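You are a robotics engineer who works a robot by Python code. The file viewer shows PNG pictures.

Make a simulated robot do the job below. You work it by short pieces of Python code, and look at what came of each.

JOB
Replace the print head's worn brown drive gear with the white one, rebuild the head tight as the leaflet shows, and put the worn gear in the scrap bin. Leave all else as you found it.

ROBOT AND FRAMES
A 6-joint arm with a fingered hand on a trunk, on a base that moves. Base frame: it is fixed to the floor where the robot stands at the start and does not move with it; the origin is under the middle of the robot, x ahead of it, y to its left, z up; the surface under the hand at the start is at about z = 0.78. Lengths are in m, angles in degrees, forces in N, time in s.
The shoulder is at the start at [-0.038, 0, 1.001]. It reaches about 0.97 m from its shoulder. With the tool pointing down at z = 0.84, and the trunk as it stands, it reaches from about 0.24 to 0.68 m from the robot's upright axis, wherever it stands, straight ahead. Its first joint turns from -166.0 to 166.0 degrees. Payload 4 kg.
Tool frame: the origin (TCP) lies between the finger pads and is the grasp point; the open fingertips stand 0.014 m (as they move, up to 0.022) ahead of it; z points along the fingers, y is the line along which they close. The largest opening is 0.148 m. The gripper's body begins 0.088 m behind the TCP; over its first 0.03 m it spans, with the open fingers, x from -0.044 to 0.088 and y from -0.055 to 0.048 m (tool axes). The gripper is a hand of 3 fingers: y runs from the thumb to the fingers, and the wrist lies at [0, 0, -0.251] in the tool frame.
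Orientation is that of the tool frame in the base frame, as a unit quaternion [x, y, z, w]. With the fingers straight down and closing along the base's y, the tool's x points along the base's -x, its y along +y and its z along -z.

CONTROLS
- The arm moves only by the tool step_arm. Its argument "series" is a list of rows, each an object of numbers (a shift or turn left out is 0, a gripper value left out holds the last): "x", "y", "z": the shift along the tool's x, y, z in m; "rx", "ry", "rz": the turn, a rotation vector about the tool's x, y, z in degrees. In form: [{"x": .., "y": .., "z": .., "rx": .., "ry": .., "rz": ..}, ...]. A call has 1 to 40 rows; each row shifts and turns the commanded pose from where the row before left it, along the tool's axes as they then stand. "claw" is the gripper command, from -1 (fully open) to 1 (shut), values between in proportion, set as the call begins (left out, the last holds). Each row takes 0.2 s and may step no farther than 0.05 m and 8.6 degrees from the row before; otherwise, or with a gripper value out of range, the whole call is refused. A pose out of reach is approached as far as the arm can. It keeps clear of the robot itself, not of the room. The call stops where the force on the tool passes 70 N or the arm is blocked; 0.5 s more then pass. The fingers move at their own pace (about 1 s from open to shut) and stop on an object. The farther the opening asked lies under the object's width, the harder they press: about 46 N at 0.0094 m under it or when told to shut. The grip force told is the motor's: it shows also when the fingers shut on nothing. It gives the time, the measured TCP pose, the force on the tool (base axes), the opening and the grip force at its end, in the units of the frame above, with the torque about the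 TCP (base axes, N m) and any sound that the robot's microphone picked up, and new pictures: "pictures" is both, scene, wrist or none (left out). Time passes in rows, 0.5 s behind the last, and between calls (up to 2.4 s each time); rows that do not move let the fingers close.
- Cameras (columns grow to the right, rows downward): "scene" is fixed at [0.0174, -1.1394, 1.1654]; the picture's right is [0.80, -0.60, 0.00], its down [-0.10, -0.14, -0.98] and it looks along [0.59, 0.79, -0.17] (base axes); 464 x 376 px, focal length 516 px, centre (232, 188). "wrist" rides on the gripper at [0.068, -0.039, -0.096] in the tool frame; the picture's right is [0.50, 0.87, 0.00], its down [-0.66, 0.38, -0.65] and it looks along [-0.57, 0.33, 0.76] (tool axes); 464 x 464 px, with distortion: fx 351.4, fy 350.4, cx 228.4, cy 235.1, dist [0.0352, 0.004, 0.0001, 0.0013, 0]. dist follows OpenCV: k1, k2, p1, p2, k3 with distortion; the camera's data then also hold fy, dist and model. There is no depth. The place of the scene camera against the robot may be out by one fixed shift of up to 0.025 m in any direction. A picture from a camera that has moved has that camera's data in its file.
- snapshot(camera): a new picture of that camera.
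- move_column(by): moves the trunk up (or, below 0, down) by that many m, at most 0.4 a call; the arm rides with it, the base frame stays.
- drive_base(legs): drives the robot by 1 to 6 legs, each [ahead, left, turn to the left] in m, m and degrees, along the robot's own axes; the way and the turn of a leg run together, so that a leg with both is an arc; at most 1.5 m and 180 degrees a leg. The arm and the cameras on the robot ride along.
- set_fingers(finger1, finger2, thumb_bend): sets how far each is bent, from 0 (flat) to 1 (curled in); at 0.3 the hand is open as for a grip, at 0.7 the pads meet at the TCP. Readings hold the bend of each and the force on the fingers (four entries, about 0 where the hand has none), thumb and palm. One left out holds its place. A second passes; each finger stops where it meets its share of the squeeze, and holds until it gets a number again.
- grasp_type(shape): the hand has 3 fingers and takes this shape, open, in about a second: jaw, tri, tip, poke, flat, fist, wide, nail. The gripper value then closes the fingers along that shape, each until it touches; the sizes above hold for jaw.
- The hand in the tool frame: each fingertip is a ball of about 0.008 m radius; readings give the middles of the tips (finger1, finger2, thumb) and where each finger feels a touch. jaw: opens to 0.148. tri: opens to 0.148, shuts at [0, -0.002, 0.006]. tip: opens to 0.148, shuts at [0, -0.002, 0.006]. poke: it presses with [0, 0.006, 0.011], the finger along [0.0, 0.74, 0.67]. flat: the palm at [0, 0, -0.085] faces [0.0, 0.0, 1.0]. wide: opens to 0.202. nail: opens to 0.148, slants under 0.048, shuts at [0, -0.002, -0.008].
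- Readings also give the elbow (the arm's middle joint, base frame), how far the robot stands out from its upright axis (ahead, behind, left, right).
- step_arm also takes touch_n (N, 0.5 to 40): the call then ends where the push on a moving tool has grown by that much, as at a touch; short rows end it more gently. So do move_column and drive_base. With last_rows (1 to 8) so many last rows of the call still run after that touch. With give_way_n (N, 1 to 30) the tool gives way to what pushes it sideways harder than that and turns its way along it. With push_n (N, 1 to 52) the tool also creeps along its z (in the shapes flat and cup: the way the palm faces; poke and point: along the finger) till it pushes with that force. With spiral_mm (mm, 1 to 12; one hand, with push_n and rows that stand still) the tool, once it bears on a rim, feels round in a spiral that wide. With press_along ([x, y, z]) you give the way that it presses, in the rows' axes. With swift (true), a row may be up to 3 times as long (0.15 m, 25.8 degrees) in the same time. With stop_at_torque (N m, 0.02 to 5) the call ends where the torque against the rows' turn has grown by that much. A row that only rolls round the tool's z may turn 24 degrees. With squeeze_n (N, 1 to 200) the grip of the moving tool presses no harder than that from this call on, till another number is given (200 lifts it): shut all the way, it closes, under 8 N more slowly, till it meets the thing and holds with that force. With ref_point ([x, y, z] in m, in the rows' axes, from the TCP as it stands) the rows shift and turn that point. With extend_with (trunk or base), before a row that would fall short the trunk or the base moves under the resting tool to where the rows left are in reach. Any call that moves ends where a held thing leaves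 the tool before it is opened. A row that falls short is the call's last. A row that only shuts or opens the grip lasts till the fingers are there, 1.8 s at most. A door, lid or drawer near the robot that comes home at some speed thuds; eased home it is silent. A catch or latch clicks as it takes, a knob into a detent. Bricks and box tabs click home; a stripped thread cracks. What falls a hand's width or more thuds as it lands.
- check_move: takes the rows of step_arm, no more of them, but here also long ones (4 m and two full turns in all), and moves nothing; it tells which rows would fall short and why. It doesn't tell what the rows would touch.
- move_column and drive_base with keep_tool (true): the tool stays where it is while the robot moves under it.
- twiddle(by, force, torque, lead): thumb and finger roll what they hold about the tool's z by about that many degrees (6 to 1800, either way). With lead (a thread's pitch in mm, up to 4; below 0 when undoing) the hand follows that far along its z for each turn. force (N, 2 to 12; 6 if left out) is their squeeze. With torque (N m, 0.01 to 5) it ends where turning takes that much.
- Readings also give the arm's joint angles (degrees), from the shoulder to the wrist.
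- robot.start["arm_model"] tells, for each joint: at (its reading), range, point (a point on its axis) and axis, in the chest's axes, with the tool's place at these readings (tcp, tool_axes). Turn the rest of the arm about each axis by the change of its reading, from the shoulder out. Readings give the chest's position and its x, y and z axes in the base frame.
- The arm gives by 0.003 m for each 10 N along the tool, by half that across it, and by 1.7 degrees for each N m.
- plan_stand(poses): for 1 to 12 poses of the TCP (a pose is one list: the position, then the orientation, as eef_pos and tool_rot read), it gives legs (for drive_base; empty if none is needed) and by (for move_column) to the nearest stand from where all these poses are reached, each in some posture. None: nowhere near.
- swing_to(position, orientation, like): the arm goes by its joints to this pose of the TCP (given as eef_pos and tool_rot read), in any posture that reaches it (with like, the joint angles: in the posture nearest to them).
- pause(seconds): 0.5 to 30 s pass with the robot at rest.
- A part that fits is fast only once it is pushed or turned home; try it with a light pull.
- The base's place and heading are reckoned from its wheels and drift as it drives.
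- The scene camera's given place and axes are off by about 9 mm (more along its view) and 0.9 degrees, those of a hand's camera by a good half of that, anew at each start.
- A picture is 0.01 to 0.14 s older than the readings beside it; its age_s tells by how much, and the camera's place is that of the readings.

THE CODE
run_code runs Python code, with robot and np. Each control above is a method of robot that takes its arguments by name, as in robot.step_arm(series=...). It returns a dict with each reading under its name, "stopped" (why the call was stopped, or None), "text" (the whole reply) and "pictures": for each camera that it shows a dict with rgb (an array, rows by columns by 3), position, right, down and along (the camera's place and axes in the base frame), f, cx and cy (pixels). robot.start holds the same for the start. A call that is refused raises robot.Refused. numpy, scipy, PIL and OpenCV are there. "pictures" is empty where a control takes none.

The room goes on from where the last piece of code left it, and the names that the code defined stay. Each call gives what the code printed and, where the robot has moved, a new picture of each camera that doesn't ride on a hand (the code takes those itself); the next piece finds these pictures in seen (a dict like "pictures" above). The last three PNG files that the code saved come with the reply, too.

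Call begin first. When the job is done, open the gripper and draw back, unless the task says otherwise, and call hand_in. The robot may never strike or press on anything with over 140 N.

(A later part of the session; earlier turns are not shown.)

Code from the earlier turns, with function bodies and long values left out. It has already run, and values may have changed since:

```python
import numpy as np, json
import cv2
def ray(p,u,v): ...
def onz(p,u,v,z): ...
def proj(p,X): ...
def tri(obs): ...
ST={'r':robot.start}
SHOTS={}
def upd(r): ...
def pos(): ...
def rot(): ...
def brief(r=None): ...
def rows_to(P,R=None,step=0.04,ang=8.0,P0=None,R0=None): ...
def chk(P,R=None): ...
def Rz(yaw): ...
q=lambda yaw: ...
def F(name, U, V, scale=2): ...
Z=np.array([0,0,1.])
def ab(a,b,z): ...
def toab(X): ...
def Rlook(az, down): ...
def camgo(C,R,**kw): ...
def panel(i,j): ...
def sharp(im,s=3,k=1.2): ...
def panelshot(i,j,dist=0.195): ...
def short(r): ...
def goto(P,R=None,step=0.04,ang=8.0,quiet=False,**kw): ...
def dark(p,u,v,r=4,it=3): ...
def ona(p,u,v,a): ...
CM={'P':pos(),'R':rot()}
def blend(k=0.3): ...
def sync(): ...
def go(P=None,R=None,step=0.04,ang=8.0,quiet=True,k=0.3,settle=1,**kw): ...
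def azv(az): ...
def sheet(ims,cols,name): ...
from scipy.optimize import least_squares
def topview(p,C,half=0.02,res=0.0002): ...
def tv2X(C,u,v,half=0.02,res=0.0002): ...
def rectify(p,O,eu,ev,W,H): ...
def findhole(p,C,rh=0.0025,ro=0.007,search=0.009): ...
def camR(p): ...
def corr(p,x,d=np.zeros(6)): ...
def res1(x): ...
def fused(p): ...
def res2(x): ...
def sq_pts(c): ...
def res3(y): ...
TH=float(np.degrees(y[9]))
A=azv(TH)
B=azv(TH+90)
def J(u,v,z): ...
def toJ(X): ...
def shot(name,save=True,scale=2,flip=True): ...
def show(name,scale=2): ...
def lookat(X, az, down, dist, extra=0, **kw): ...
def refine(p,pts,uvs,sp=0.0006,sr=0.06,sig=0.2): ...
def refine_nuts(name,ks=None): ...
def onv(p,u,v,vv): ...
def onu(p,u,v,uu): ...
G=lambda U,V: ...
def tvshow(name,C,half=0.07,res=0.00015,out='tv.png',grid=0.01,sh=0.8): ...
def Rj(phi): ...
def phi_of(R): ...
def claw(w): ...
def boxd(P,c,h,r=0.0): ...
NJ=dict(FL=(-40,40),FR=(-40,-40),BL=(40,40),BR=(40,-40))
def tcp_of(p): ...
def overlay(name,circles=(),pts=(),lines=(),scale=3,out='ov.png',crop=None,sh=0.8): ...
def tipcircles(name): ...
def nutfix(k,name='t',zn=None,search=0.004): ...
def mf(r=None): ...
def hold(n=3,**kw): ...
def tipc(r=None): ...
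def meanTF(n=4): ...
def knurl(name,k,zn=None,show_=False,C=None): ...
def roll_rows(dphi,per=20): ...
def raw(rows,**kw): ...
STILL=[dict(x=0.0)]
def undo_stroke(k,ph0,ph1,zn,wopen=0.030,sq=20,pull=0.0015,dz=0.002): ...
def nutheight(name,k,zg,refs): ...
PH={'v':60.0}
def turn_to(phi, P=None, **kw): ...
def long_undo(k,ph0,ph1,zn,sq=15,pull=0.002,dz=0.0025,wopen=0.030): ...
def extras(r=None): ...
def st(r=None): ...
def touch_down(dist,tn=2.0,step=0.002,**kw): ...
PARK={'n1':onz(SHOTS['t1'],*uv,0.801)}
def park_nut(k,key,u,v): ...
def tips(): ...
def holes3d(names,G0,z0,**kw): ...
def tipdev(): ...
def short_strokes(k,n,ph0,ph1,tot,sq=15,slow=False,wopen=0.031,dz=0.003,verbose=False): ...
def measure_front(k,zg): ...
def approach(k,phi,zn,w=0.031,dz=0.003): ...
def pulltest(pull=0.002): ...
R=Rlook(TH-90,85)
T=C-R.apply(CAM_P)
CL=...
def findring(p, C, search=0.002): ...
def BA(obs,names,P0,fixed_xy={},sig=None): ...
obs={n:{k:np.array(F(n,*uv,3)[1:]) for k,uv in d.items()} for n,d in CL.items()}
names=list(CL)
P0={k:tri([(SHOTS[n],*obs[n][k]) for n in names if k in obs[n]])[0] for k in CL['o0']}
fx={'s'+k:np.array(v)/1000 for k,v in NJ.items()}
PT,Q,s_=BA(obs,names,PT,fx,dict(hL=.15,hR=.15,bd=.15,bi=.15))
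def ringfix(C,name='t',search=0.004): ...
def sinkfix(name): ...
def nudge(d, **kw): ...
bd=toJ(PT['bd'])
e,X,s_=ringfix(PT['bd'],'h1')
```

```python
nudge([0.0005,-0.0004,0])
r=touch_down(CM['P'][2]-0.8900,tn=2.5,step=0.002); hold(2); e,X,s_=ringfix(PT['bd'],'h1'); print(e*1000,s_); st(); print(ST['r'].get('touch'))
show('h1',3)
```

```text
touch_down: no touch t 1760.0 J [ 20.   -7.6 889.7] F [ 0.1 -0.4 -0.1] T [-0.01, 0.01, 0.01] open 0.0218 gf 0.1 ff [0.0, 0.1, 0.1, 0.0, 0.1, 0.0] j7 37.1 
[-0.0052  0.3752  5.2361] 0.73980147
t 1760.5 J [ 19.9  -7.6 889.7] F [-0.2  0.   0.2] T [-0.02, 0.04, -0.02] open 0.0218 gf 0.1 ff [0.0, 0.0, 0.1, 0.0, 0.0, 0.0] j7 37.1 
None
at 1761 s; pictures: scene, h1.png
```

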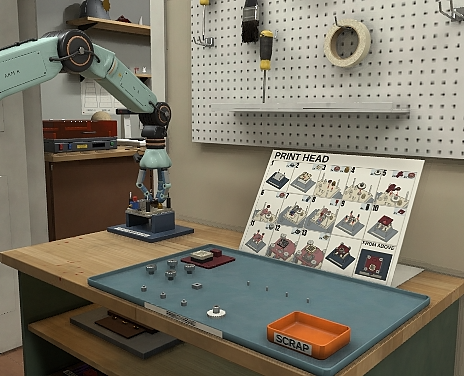

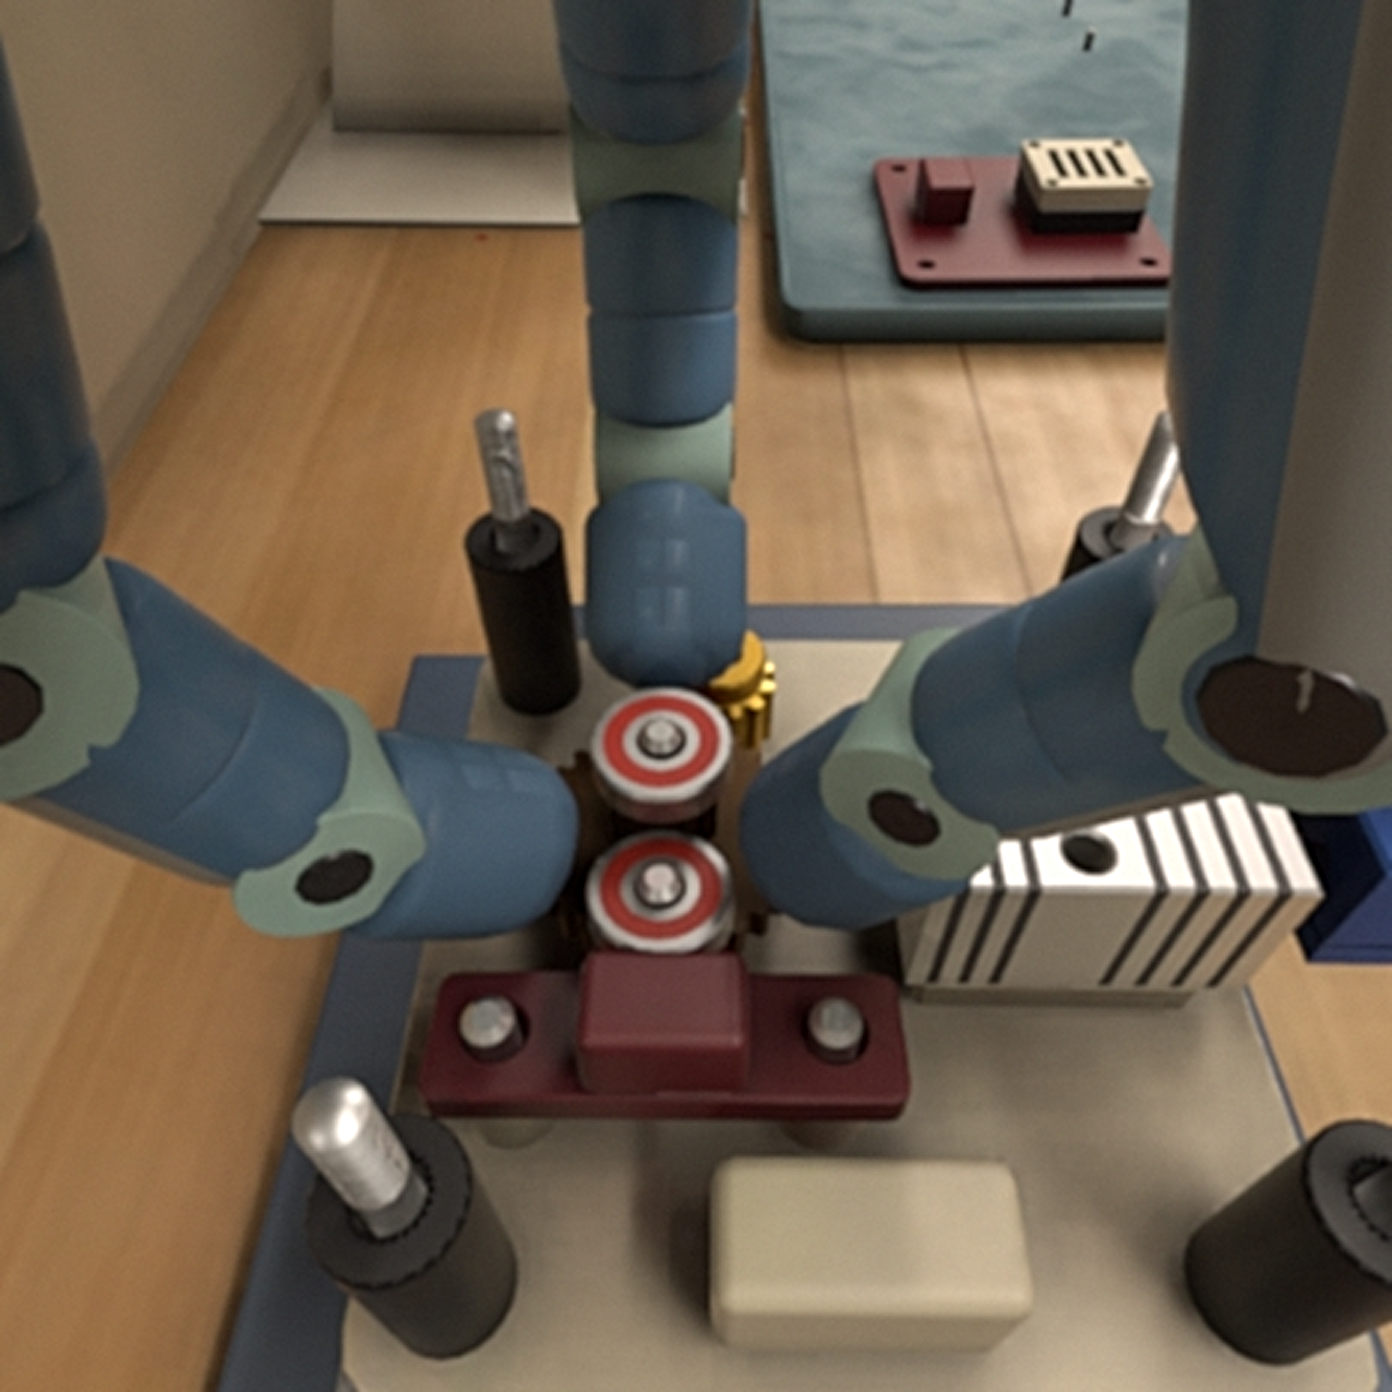

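```python
nudge([0,-0.0002,-0.001]); e,X,s_=ringfix(PT['bd']); print(e*1000)
raw(STILL*6,claw=1,squeeze_n=7); st(); tips(); print(ST['r'].get('touch')); e,X,s_=ringfix(PT['bd'],'h1'); print(e*1000,s_); show('h1',3)
raw([dict(z=-0.001)]*3+STILL*3); st(); tips(); shot('h2',scale=3)
```

```text
[ 0.0107 -0.1612  3.4976]
t 1763.4 J [ 19.9  -7.1 888.6] F [ 0.  -0.2  0.1] T [0.01, 0.0, 0.0] open 0.0113 gf 5.3 ff [4.2, 4.7, 0.0, 0.0, 4.5, 0.1] j7 37.1 
tips r [12.6 13.9 14.1] ang [ 32. 148. -92.] z [5.5 6.1 5.7] ff [4.2, 4.7, 0.0, 0.0, 4.5, 0.1] bend [0.67, 0.67, 0.67]
[[0.0067, 0.0028, 0.0057], [-0.0063, 0.0025, 0.0063], [0.0012, -0.0079, 0.0062]]
[0.1854 0.1193 3.3988] 0.633822
t 1764.7 J [ 19.3  -7.3 891.9] F [ 0.  -0.1 -0.1] T [0.0, 0.01, 0.02] open 0.0112 gf 4.9 ff [3.4, 3.2, 0.0, 0.0, 3.6, 0.1] j7 37.1 
tips r [12.8 11.5 11.8] ang [ 29. 145. -93.] z [5.5 4.8 5.2] ff [3.4, 3.2, 0.0, 0.0, 3.6, 0.1] bend [0.68, 0.68, 0.67]
at 1765 s; pictures: scene, h1.png, h2.png
```

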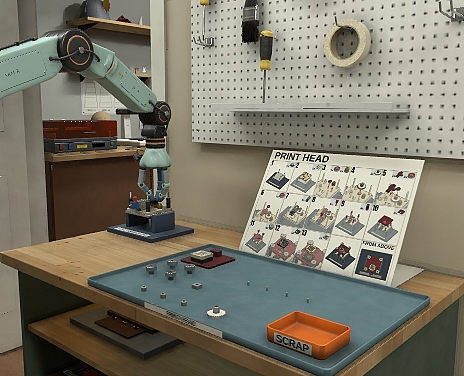

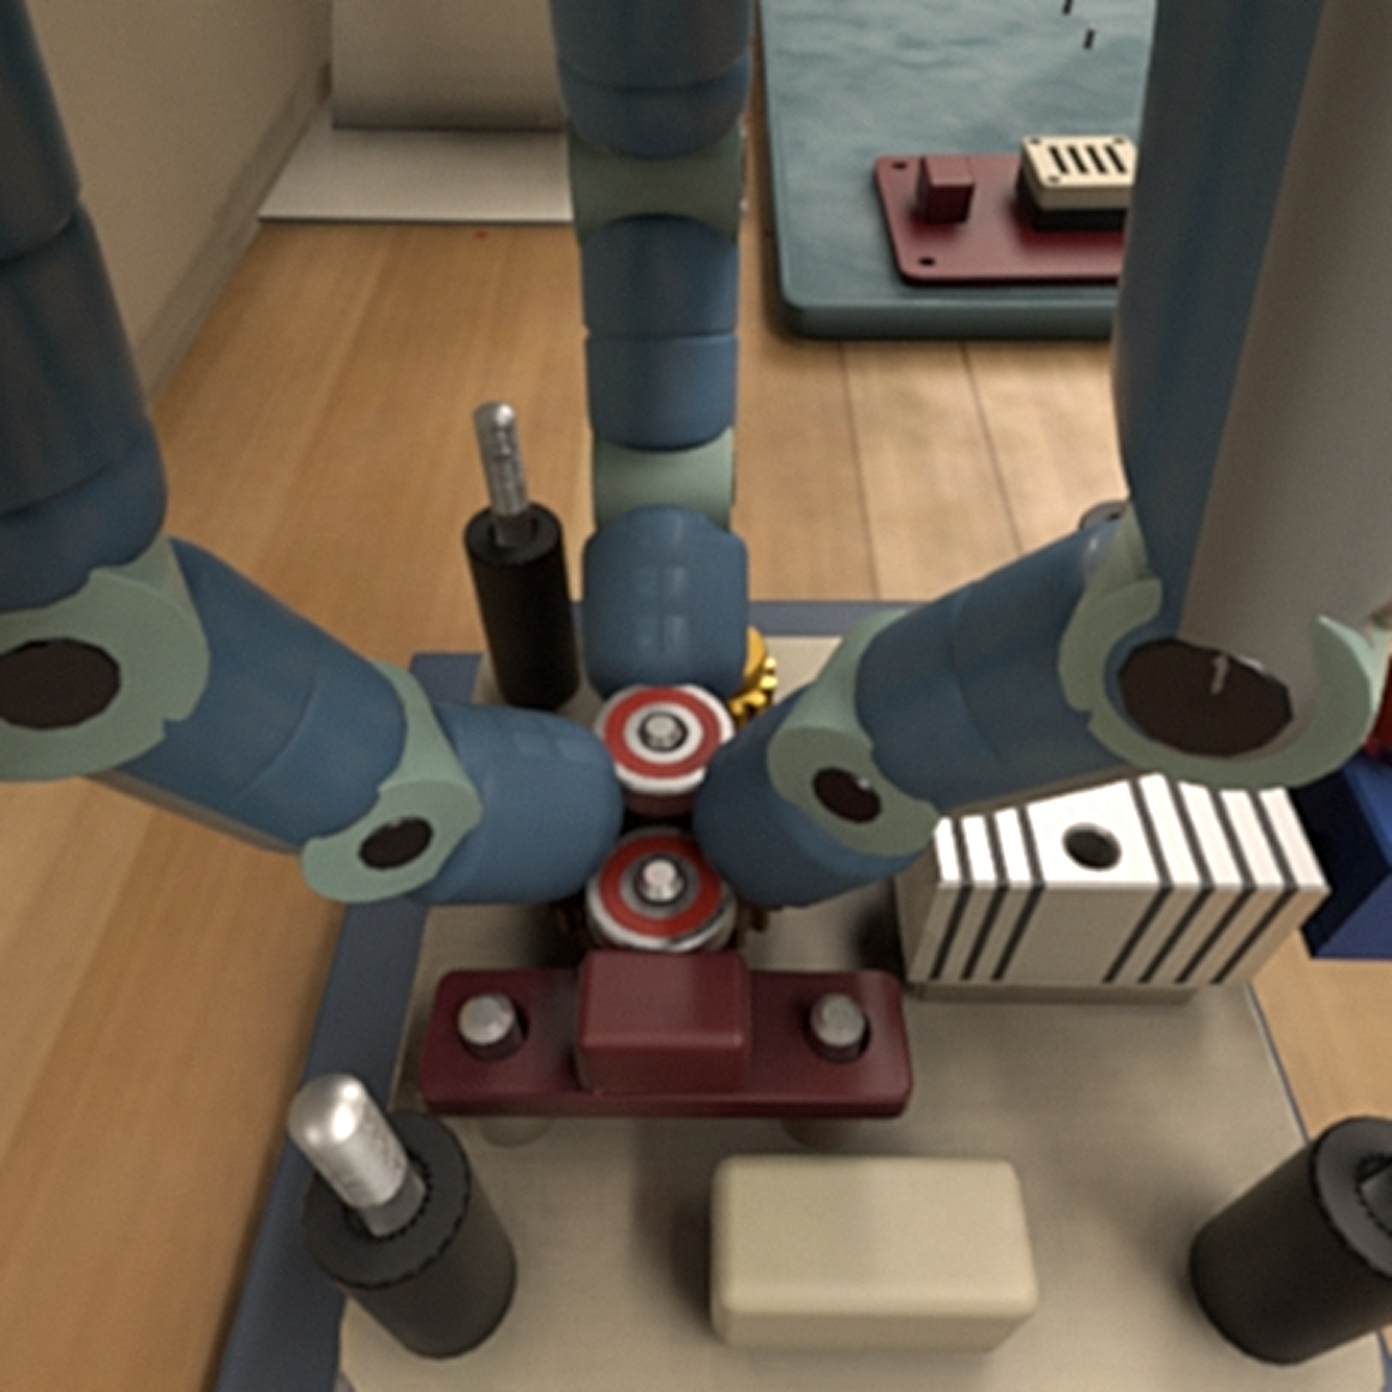

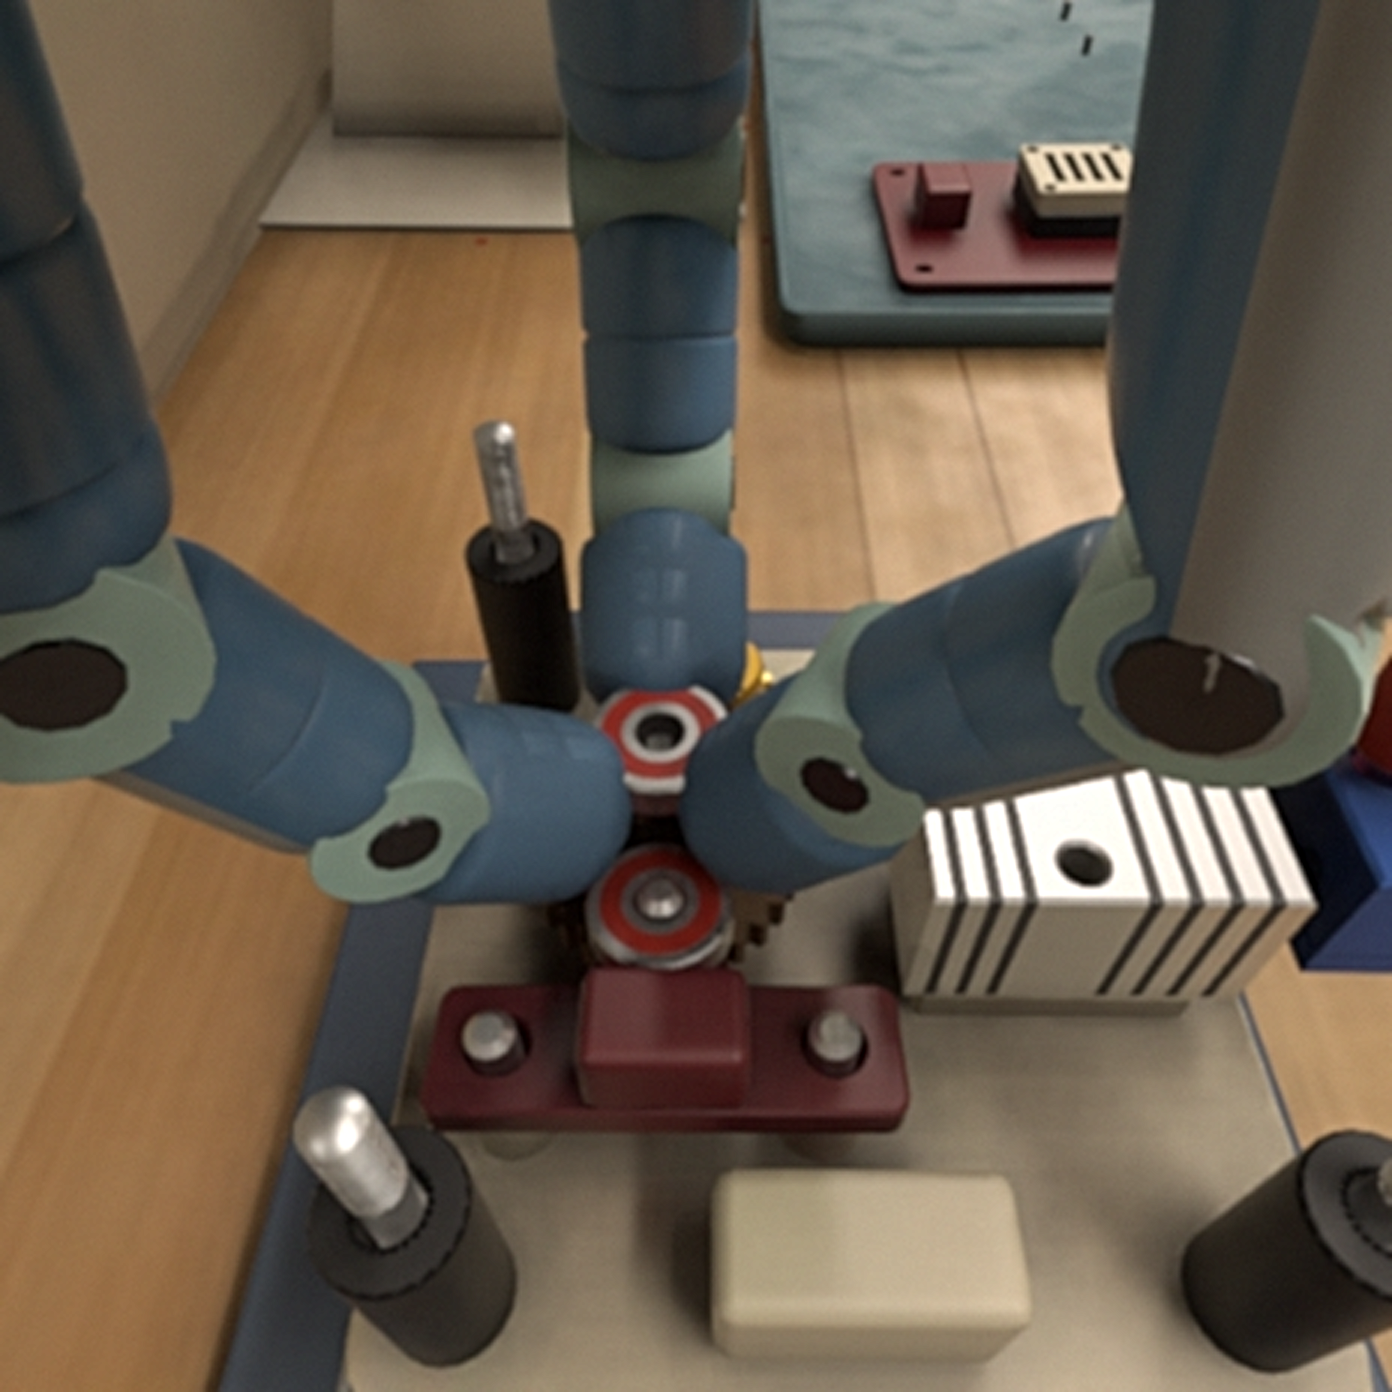

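```python
ims=[]
for i in range(4):
    upd(robot.pause(seconds=1.5)); st(); tips(); shot('t',save=False); ims.append(overlay('t',scale=6,out=None,crop=(pos()-[0,0,0.004],300)))
sheet(ims,2,'a.png')
```

```text
t 1766.2 J [ 19.3  -7.3 891.9] F [ 0.1 -0.1 -0. ] T [-0.01, 0.01, 0.0] open 0.0112 gf 5.1 ff [3.4, 3.1, 0.0, 0.0, 3.5, 0.1] j7 37.1 
tips r [12.8 11.5 11.8] ang [ 29. 145. -93.] z [5.5 4.8 5.2] ff [3.4, 3.1, 0.0, 0.0, 3.5, 0.1] bend [0.68, 0.68, 0.67]
t 1767.7 J [ 19.3  -7.3 891.9] F [ 0.3 -0.1 -0.2] T [0.01, 0.01, -0.01] open 0.0112 gf 5.1 ff [3.3, 3.2, 0.0, 0.0, 3.6, 0.0] j7 37.1 
tips r [12.8 11.5 11.8] ang [ 29. 145. -93.] z [5.5 4.8 5.2] ff [3.3, 3.2, 0.0, 0.0, 3.6, 0.0] bend [0.68, 0.68, 0.67]
t 1769.2 J [ 19.3  -7.3 891.9] F [0.1 0.1 0.2] T [-0.03, 0.01, 0.04] open 0.0113 gf 5.0 ff [3.1, 3.0, 0.1, 0.0, 3.5, 0.0] j7 37.1 
tips r [11.1 11.4 11.8] ang [ 29. 153. -93.] z [4.8 5.3 5.2] ff [3.1, 3.0, 0.1, 0.0, 3.5, 0.0] bend [0.68, 0.68, 0.67]
t 1770.7 J [ 19.3  -7.3 891.9] F [-0.   0.1 -0.1] T [-0.02, -0.02, 0.0] open 0.011 gf 4.8 ff [3.2, 3.1, 0.1, 0.1, 3.5, 0.0] j7 37.1 
tips r [12.2 11.4 11.8] ang [ 31. 153. -93.] z [4.9 5.3 5.2] ff [3.2, 3.1, 0.1, 0.1, 3.5, 0.0] bend [0.68, 0.68, 0.67]
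at 1771 s; pictures: scene, a.png
```

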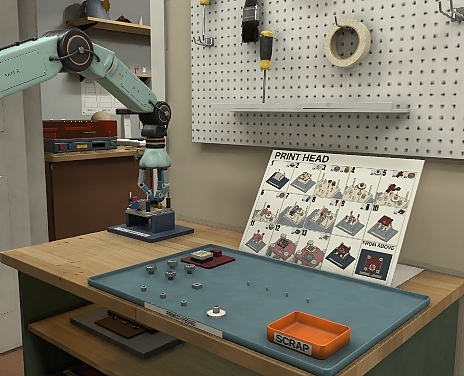

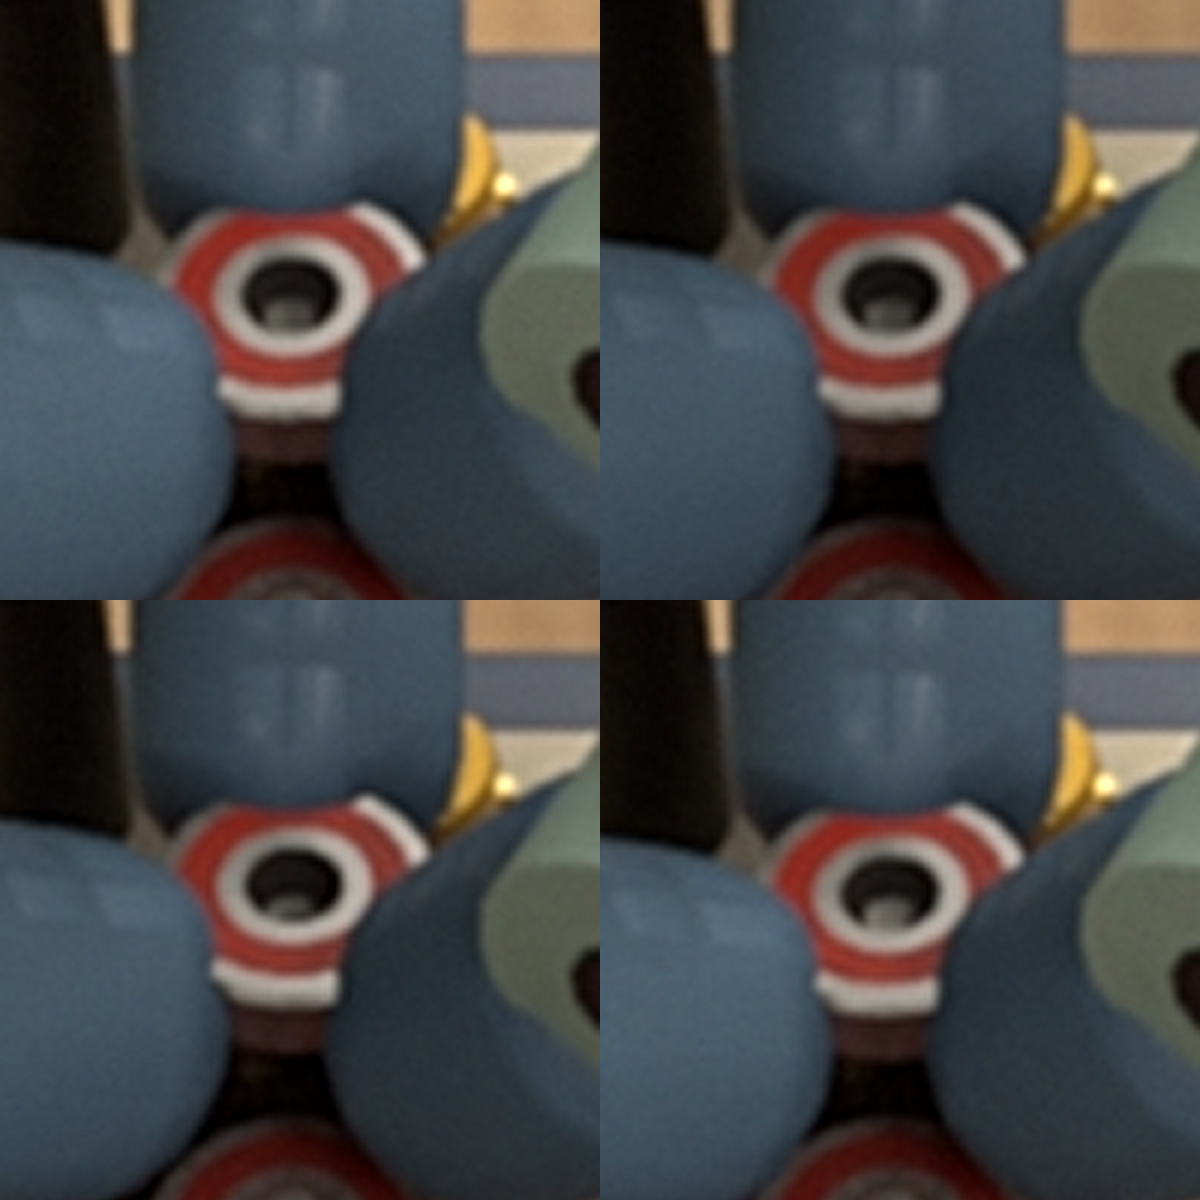

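```python
def inhand(name,ztop,finder='ring',**kw):
    p=SHOTS[name]; T,R=tcp_of(p); C=T+R.apply([0,0,ztop])
    uv,s_=(findring(p,C,0.004) if finder=='ring' else findhole(p,C,**kw))
    X=onz(p,uv[0],uv[1],C[2]); return X,R.inv().apply(X-T),s_
raw([dict(z=-0.0015)]*6+STILL,touch_n=3); st()
go(J(bd[0],bd[1],0.945),step=0.008); shot('h1',save=False); print(inhand('h1',0.0035)[1]*1000); st()
PED=[J(-0.3434,-0.3935,0.795),PARK['ped2'],PARK['ped3']]
go(J(-0.15,-0.2,0.945),step=0.02,settle=0); go(J(-0.3434,-0.3935,0.90),step=0.02,settle=0); go(J(-0.3434,-0.3935,0.83),step=0.012,settle=3); st(); shot('h2',save=False); print(inhand('h2',0.0035)[1]*1000)
overlay('h2',[(PED[0]-[0,0,0.004],0.00575),(PED[0],0.002),(PED[1]-[0,0,0.004],0.00575)],scale=3);
```

```text
t 1772.5 J [ 19.3  -7.3 901.6] F [-0.7 -0.8  0.7] T [0.01, 0.01, -0.04] open 0.011 gf 4.1 ff [3.2, 3.0, 0.0, 0.0, 3.6, 0.0] j7 37.1 
[-0.1923  0.1674  3.5   ]
t 1774.1 J [ 20.3  -7.8 946.1] F [0.1 0.8 0.4] T [0.03, 0.04, -0.01] open 0.011 gf 4.9 ff [3.2, 3.1, 0.0, 0.0, 3.6, 0.0] j7 37.1 
t 1782.4 J [-344.  -392.5  830.6] F [ 0.4  0.2 -0.4] T [0.0, 0.01, 0.03] open 0.0121 gf 5.2 ff [3.6, 2.8, 0.0, 0.0, 4.2, 0.0] j7 -29.1 
[-0.5643 -0.0807  3.5009]
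at 1782 s; pictures: scene, ov.png
```

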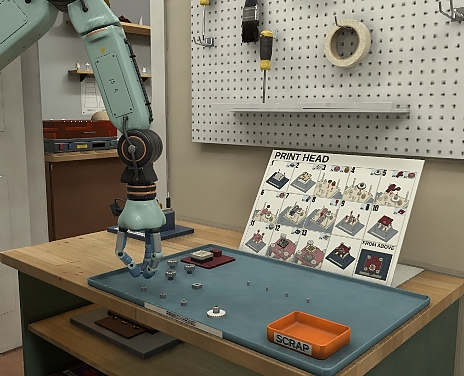

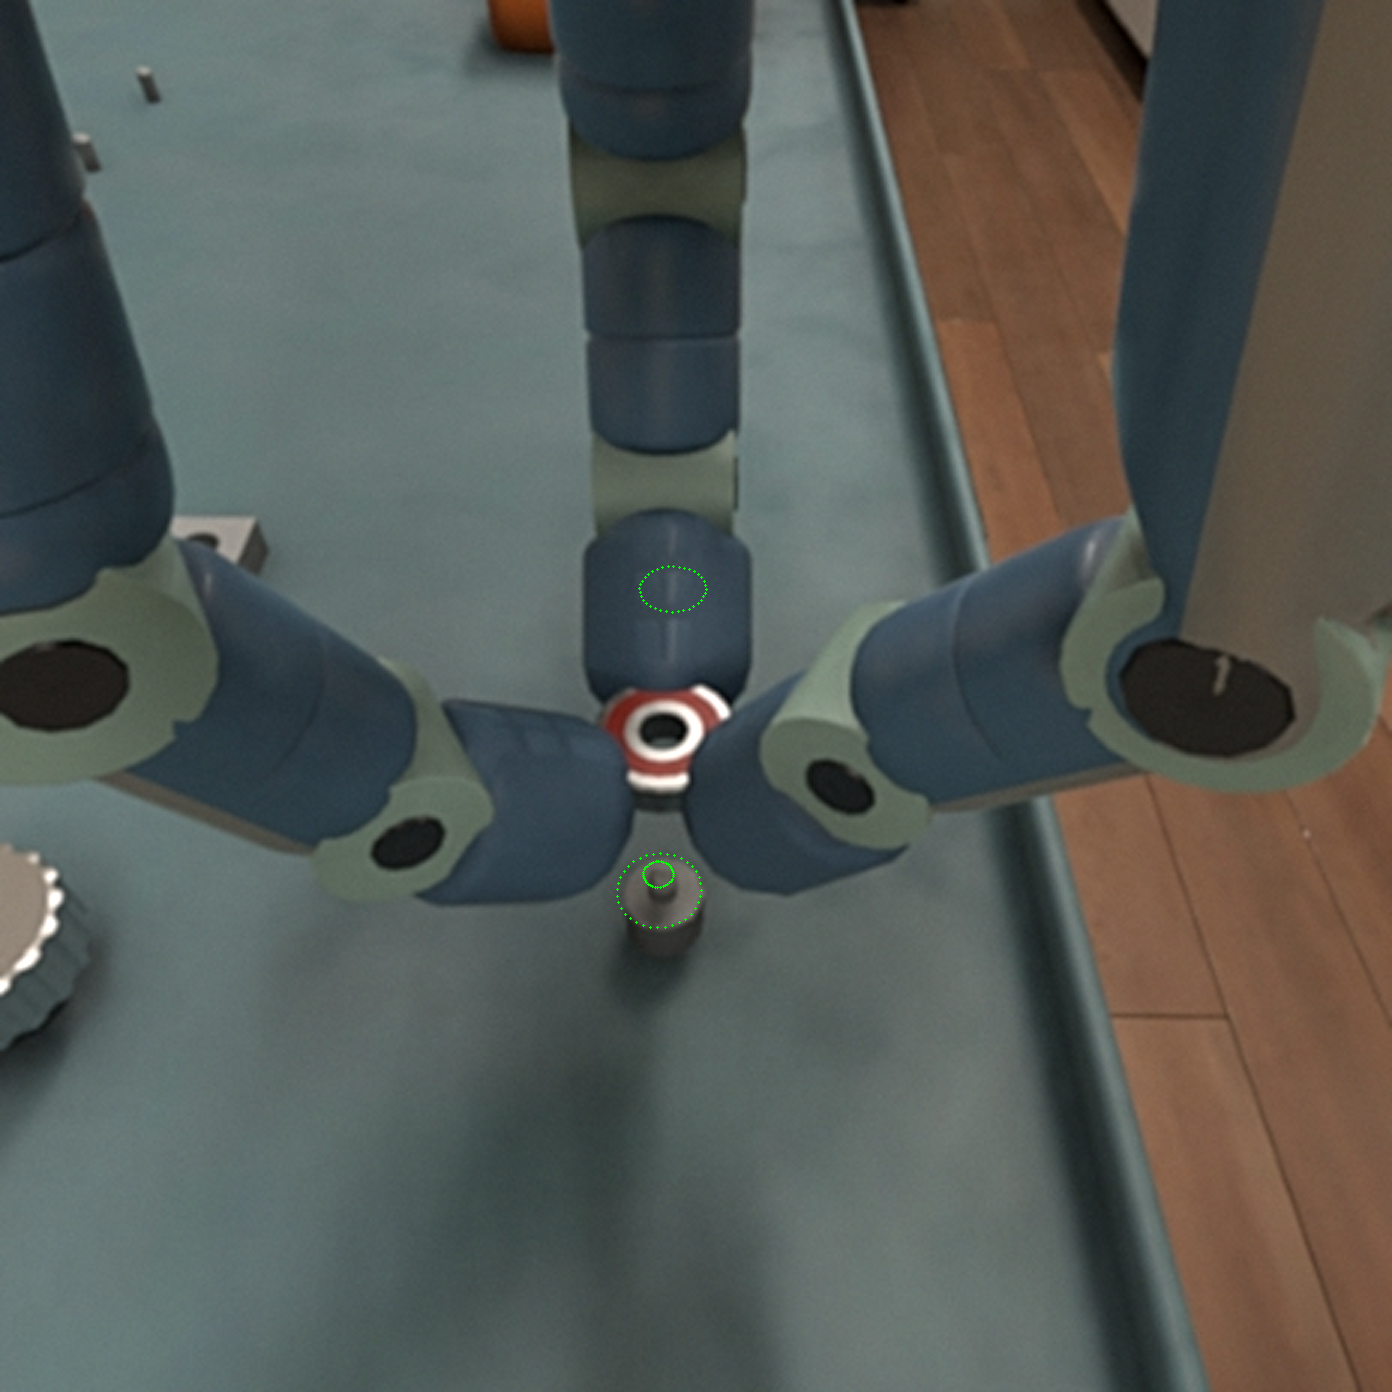

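```python
go(J(-0.3434,-0.3935,0.812),step=0.006,settle=3); shot('h2',save=False); X,d,s_=inhand('h2',0.0035); print(d*1000,toJ(X)*1000,(toJ(tcp_of(SHOTS['h2'])[0]))*1000)
Xb=X.copy()
overlay('h2',[(np.r_[X[:2],0.791],0.00575),(np.r_[X[:2],0.795],0.002),(X,0.003)],scale=8,crop=(X-[0,0,0.008],400));
```

```text
[-0.1923  0.1674  3.4997] [-343.9748 -393.6205  807.753 ] [-344.0191 -393.3734  811.253 ]
at 1784 s; pictures: scene, ov.png
```

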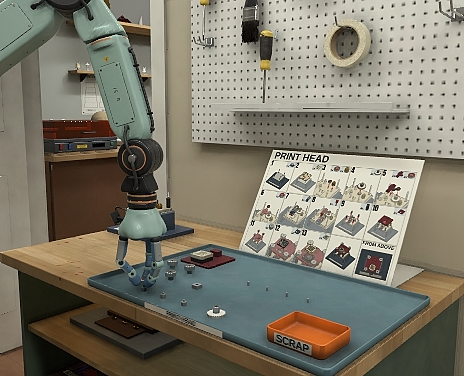

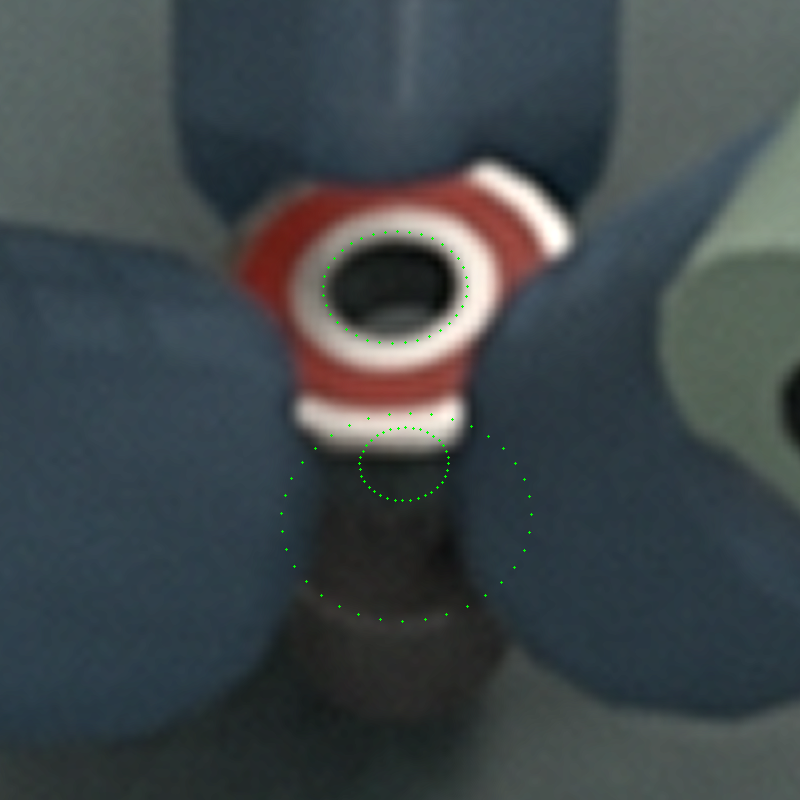

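```python
nudge([0.0003,0,-0.004])
r=touch_down(CM['P'][2]-0.7975,tn=1.8,step=0.001); hold(3); st(); tips(); shot('h2',save=False); overlay('h2',scale=8,crop=(pos()-[0,0,0.008],400));
```

```text
touch_down: stopped in row 9: the force on the tool changed by t 1787.0 J [-343.6 -393.   801.6] F [ 0.2 -0.2  1.2] T [0.01, -0.02, 0.01] open 0.0127 gf 4.5 ff [3.7, 3.3, 0.0, 0.1, 4.1, 0.0] j7 -31.5 
t 1787.6 J [-343.5 -393.   801.7] F [ 0.3 -0.1 -0. ] T [0.04, -0.01, 0.02] open 0.0113 gf 5.2 ff [3.3, 2.7, 0.0, 0.1, 3.6, 0.0] j7 -31.5 
tips r [11.8 13.1 13. ] ang [ 29. 151. -88.] z [5.2 5.  4.6] ff [3.3, 2.7, 0.0, 0.1, 3.6, 0.0] bend [0.68, 0.68, 0.67]
at 1788 s; pictures: scene, ov.png
```

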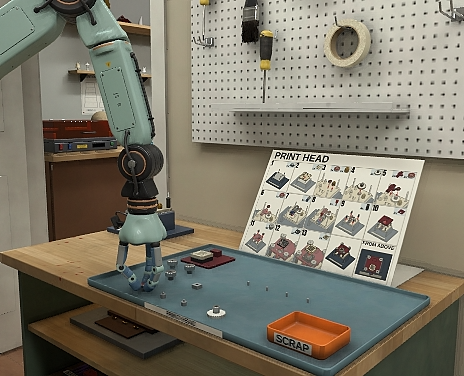

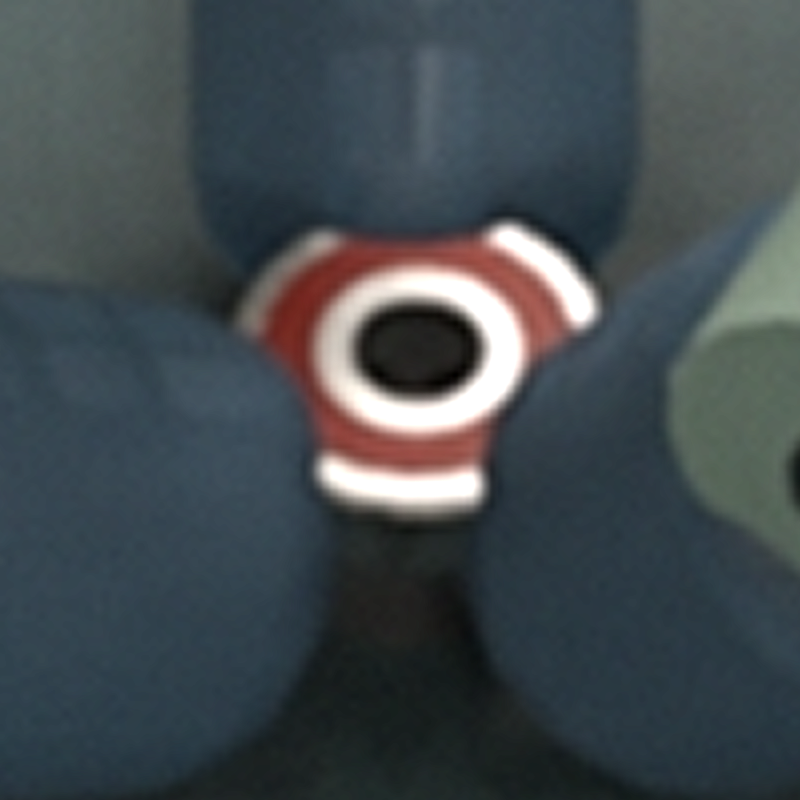

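```python
def zonaxis(p,uv,C):
    o,d=ray(p,*uv); h=d[:2]/np.linalg.norm(d[:2]); z_=o[2]+d[2]*((C-o)[:2]@h)/np.linalg.norm(d[:2]); return toJ(onz(p,uv[0],uv[1],z_))*1000
def ringstate(C):
    p=shot('t',save=False); T,R=tcp_of(p); uv,s_=findring(p,T-[0,0,0.0035],0.004)
    print('  ring px',uv.round(1),'on axis',zonaxis(p,uv,C).round(1),'tcp',(toJ(T)*1000).round(1))
ringstate(PED[0])
for i in range(3):
    raw([dict(z=0.0007)]+STILL*3); st(); ringstate(PED[0])
    if mf()[2]>2.5: break
overlay('t',scale=8,crop=(pos()-[0,0,0.008],400));
```

```text
ring px [241.1 219.8] on axis [-344.3 -393.6  796.8] tcp [-343.6 -392.3  801.5]
t 1788.5 J [-344.5 -393.1  802. ] F [0.6 0.1 0.1] T [0.02, 0.0, 0.03] open 0.0112 gf 5.0 ff [3.7, 2.8, 0.0, 0.0, 3.6, 0.0] j7 -31.6 
  ring px [241.4 219.8] on axis [-345.2 -393.6  798.9] tcp [-344.5 -394.   801.6]
t 1789.4 J [-343.4 -393.8  800.1] F [ 0.3 -0.2 -0.2] T [0.01, -0.02, -0.01] open 0.012 gf 4.9 ff [3.4, 2.9, 0.0, 0.0, 4.2, 0.1] j7 -31.7 
  ring px [241.4 220. ] on axis [-344.8 -393.6  797.4] tcp [-344.1 -393.3  800.9]
t 1790.3 J [-342.2 -393.2  800.6] F [-0.1 -0.2 -0.1] T [0.02, -0.01, -0.03] open 0.0123 gf 5.3 ff [3.4, 3.0, 0.0, 0.0, 4.2, 0.0] j7 -31.5 
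  ring px [242.6 220.3] on axis [-343.6 -393.5  798.2] tcp [-343.3 -393.5  801.1]
at 1790 s; pictures: scene, ov.png
```

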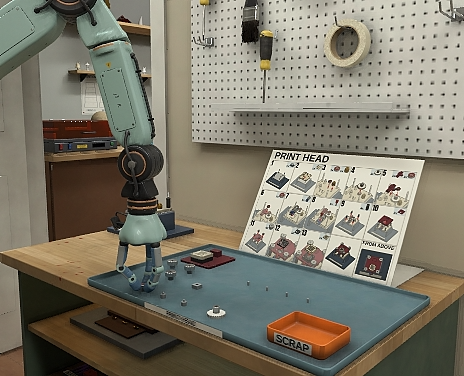

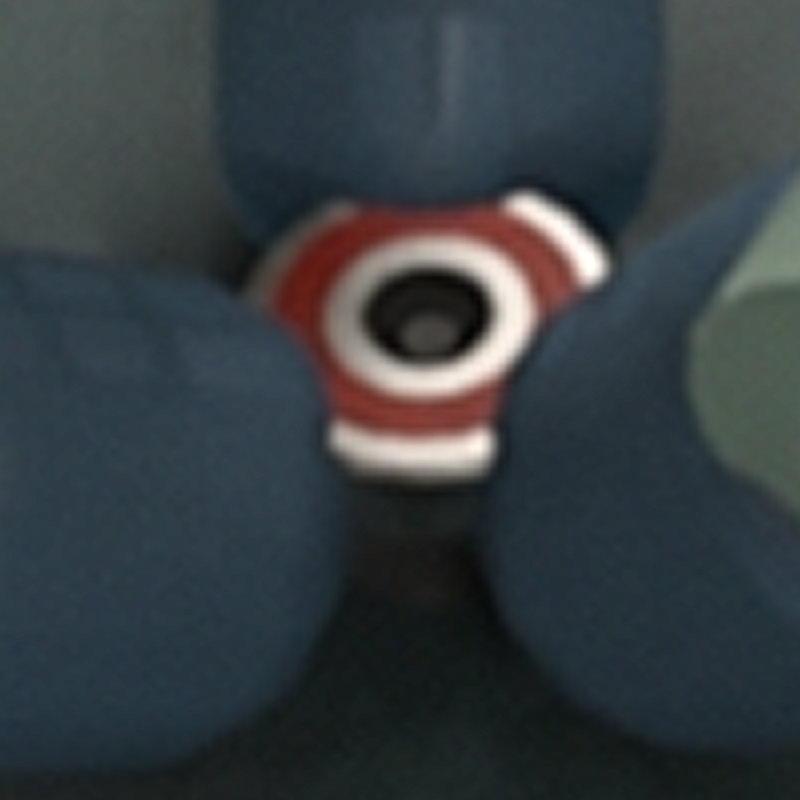

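```python
for i in range(4):
    raw([dict(z=0.0006)]+STILL*3); st()
    if mf()[2]>0.8: break
raw(STILL*4,claw=claw(0.026),squeeze_n=7); st(); tips()
go(CM['P']+[0,0,0.025],step=0.006,k=0.1,settle=2); e,X,s_=ringfix(J(-0.3434,-0.3935,0.796),'h1'); print(e*1000,toJ(X)*1000,s_); show('h1'); PARK['brg']=X
```

```text
t 1791.2 J [-343.6 -392.4  799.7] F [ 0.1 -0.1 -0.2] T [0.02, -0.01, 0.02] open 0.0123 gf 4.5 ff [3.4, 2.9, 0.1, 0.0, 4.3, 0.0] j7 -31.6 
t 1792.1 J [-343.6 -392.4  799.7] F [ 0.  -0.  -0.2] T [0.0, 0.03, -0.01] open 0.0123 gf 4.5 ff [3.4, 2.9, 0.0, 0.0, 4.3, 0.0] j7 -31.6 
t 1793.0 J [-343.3 -393.   797.8] F [0.1 0.3 0.6] T [0.06, 0.0, -0.01] open 0.0123 gf 4.8 ff [3.4, 2.9, 0.0, 0.0, 4.2, 0.0] j7 -31.7 
t 1794.2 J [-343.4 -393.   797.4] F [-0.1  0.6  2.6] T [-0.02, 0.01, 0.01] open 0.011 gf 6.8 ff [5.2, 4.6, 0.0, 0.0, 6.1, 0.0] j7 -31.8 
t 1796.1 J [-343.4 -392.9  798.1] F [ 0.3 -0.2  2. ] T [0.02, -0.04, 0.03] open 0.0257 gf 0.0 ff [1.7, 1.7, 0.0, 0.0, 1.1, 0.0] j7 -31.8 
tips r [20.1 21.2 21.6] ang [ 29. 149. -91.] z [5.3 5.6 6. ] ff [1.7, 1.7, 0.0, 0.0, 1.1, 0.0] bend [0.63, 0.63, 0.63]
[ 0.8042  0.6604 27.3357] [-344.15 -393.45  796.  ] 0.5417488
at 1798 s; pictures: scene, h1.png
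```

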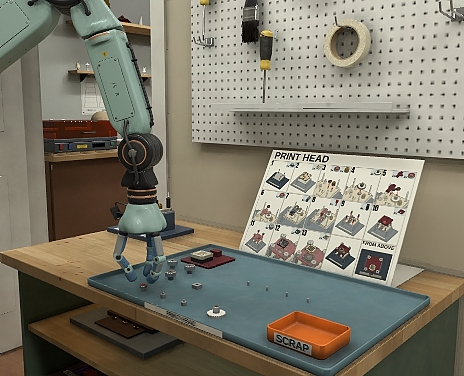

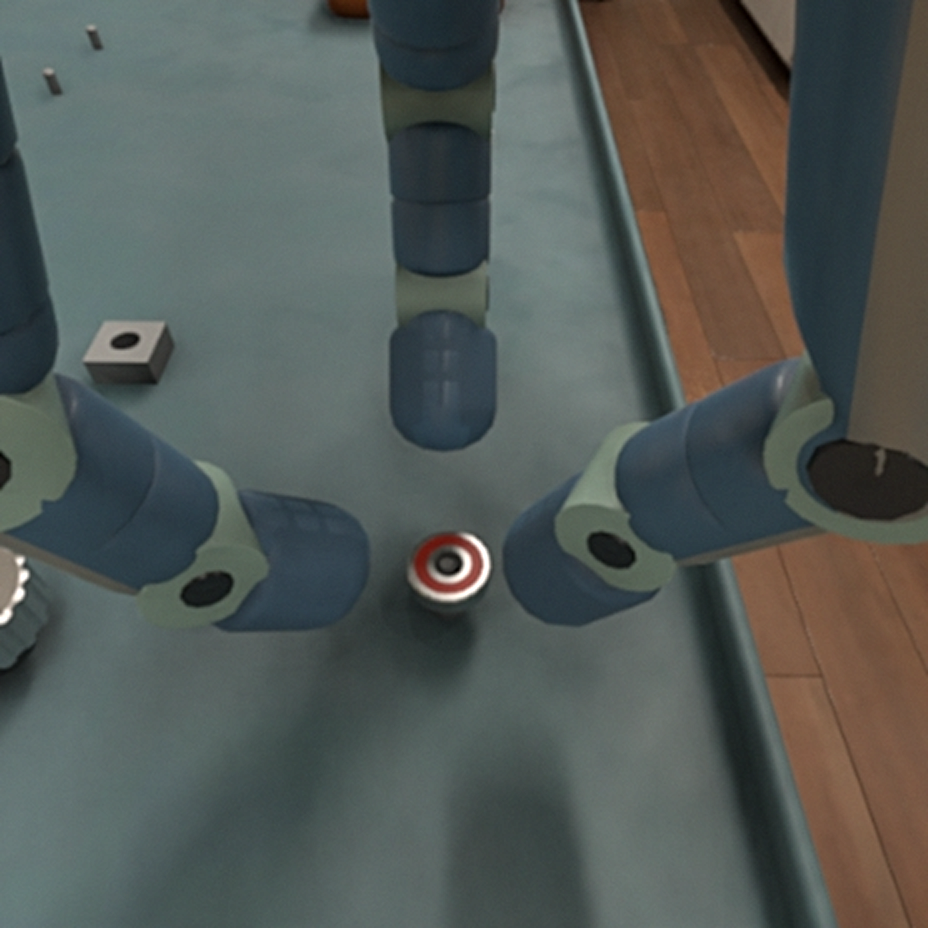

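```python
go(J(-0.34,-0.39,0.92),settle=0); go(J(-0.1,-0.1,0.95),Rj(-30),settle=0,claw=-1); PH['v']=-30
go(J(0.01,0.01,0.935),settle=3); shot('id0',save=False); print(sinkfix('id0'))
uv,s_=findring(SHOTS['id0'],PT['bi']); print(toJ(onz(SHOTS['id0'],*uv,PT['bi'][2]))*1000)
raw(STILL*2,claw=claw(0.024))
go(J(0.0191,0.0223,0.925),settle=2); go(J(0.0191,0.0223,0.905),step=0.005,touch_n=3,settle=2); shot('id1',scale=3); print(sinkfix('id1'),toJ(tcp_of(SHOTS['id1'])[0])*1000); st(); show('id0',3)
```

```text
2
[ 19.8214   7.4027 878.5823]
2 [ 20.2006  21.1002 904.9884]
t 1808.1 J [ 19.7  21.1 904.4] F [ 0.8  0.1 -0.1] T [-0.01, 0.04, 0.02] open 0.0238 gf 0.1 ff [0.2, 0.0, 0.0, 0.0, 0.0, 0.0] j7 -19.6
at 1808 s; pictures: scene, id1.png, id0.png
```

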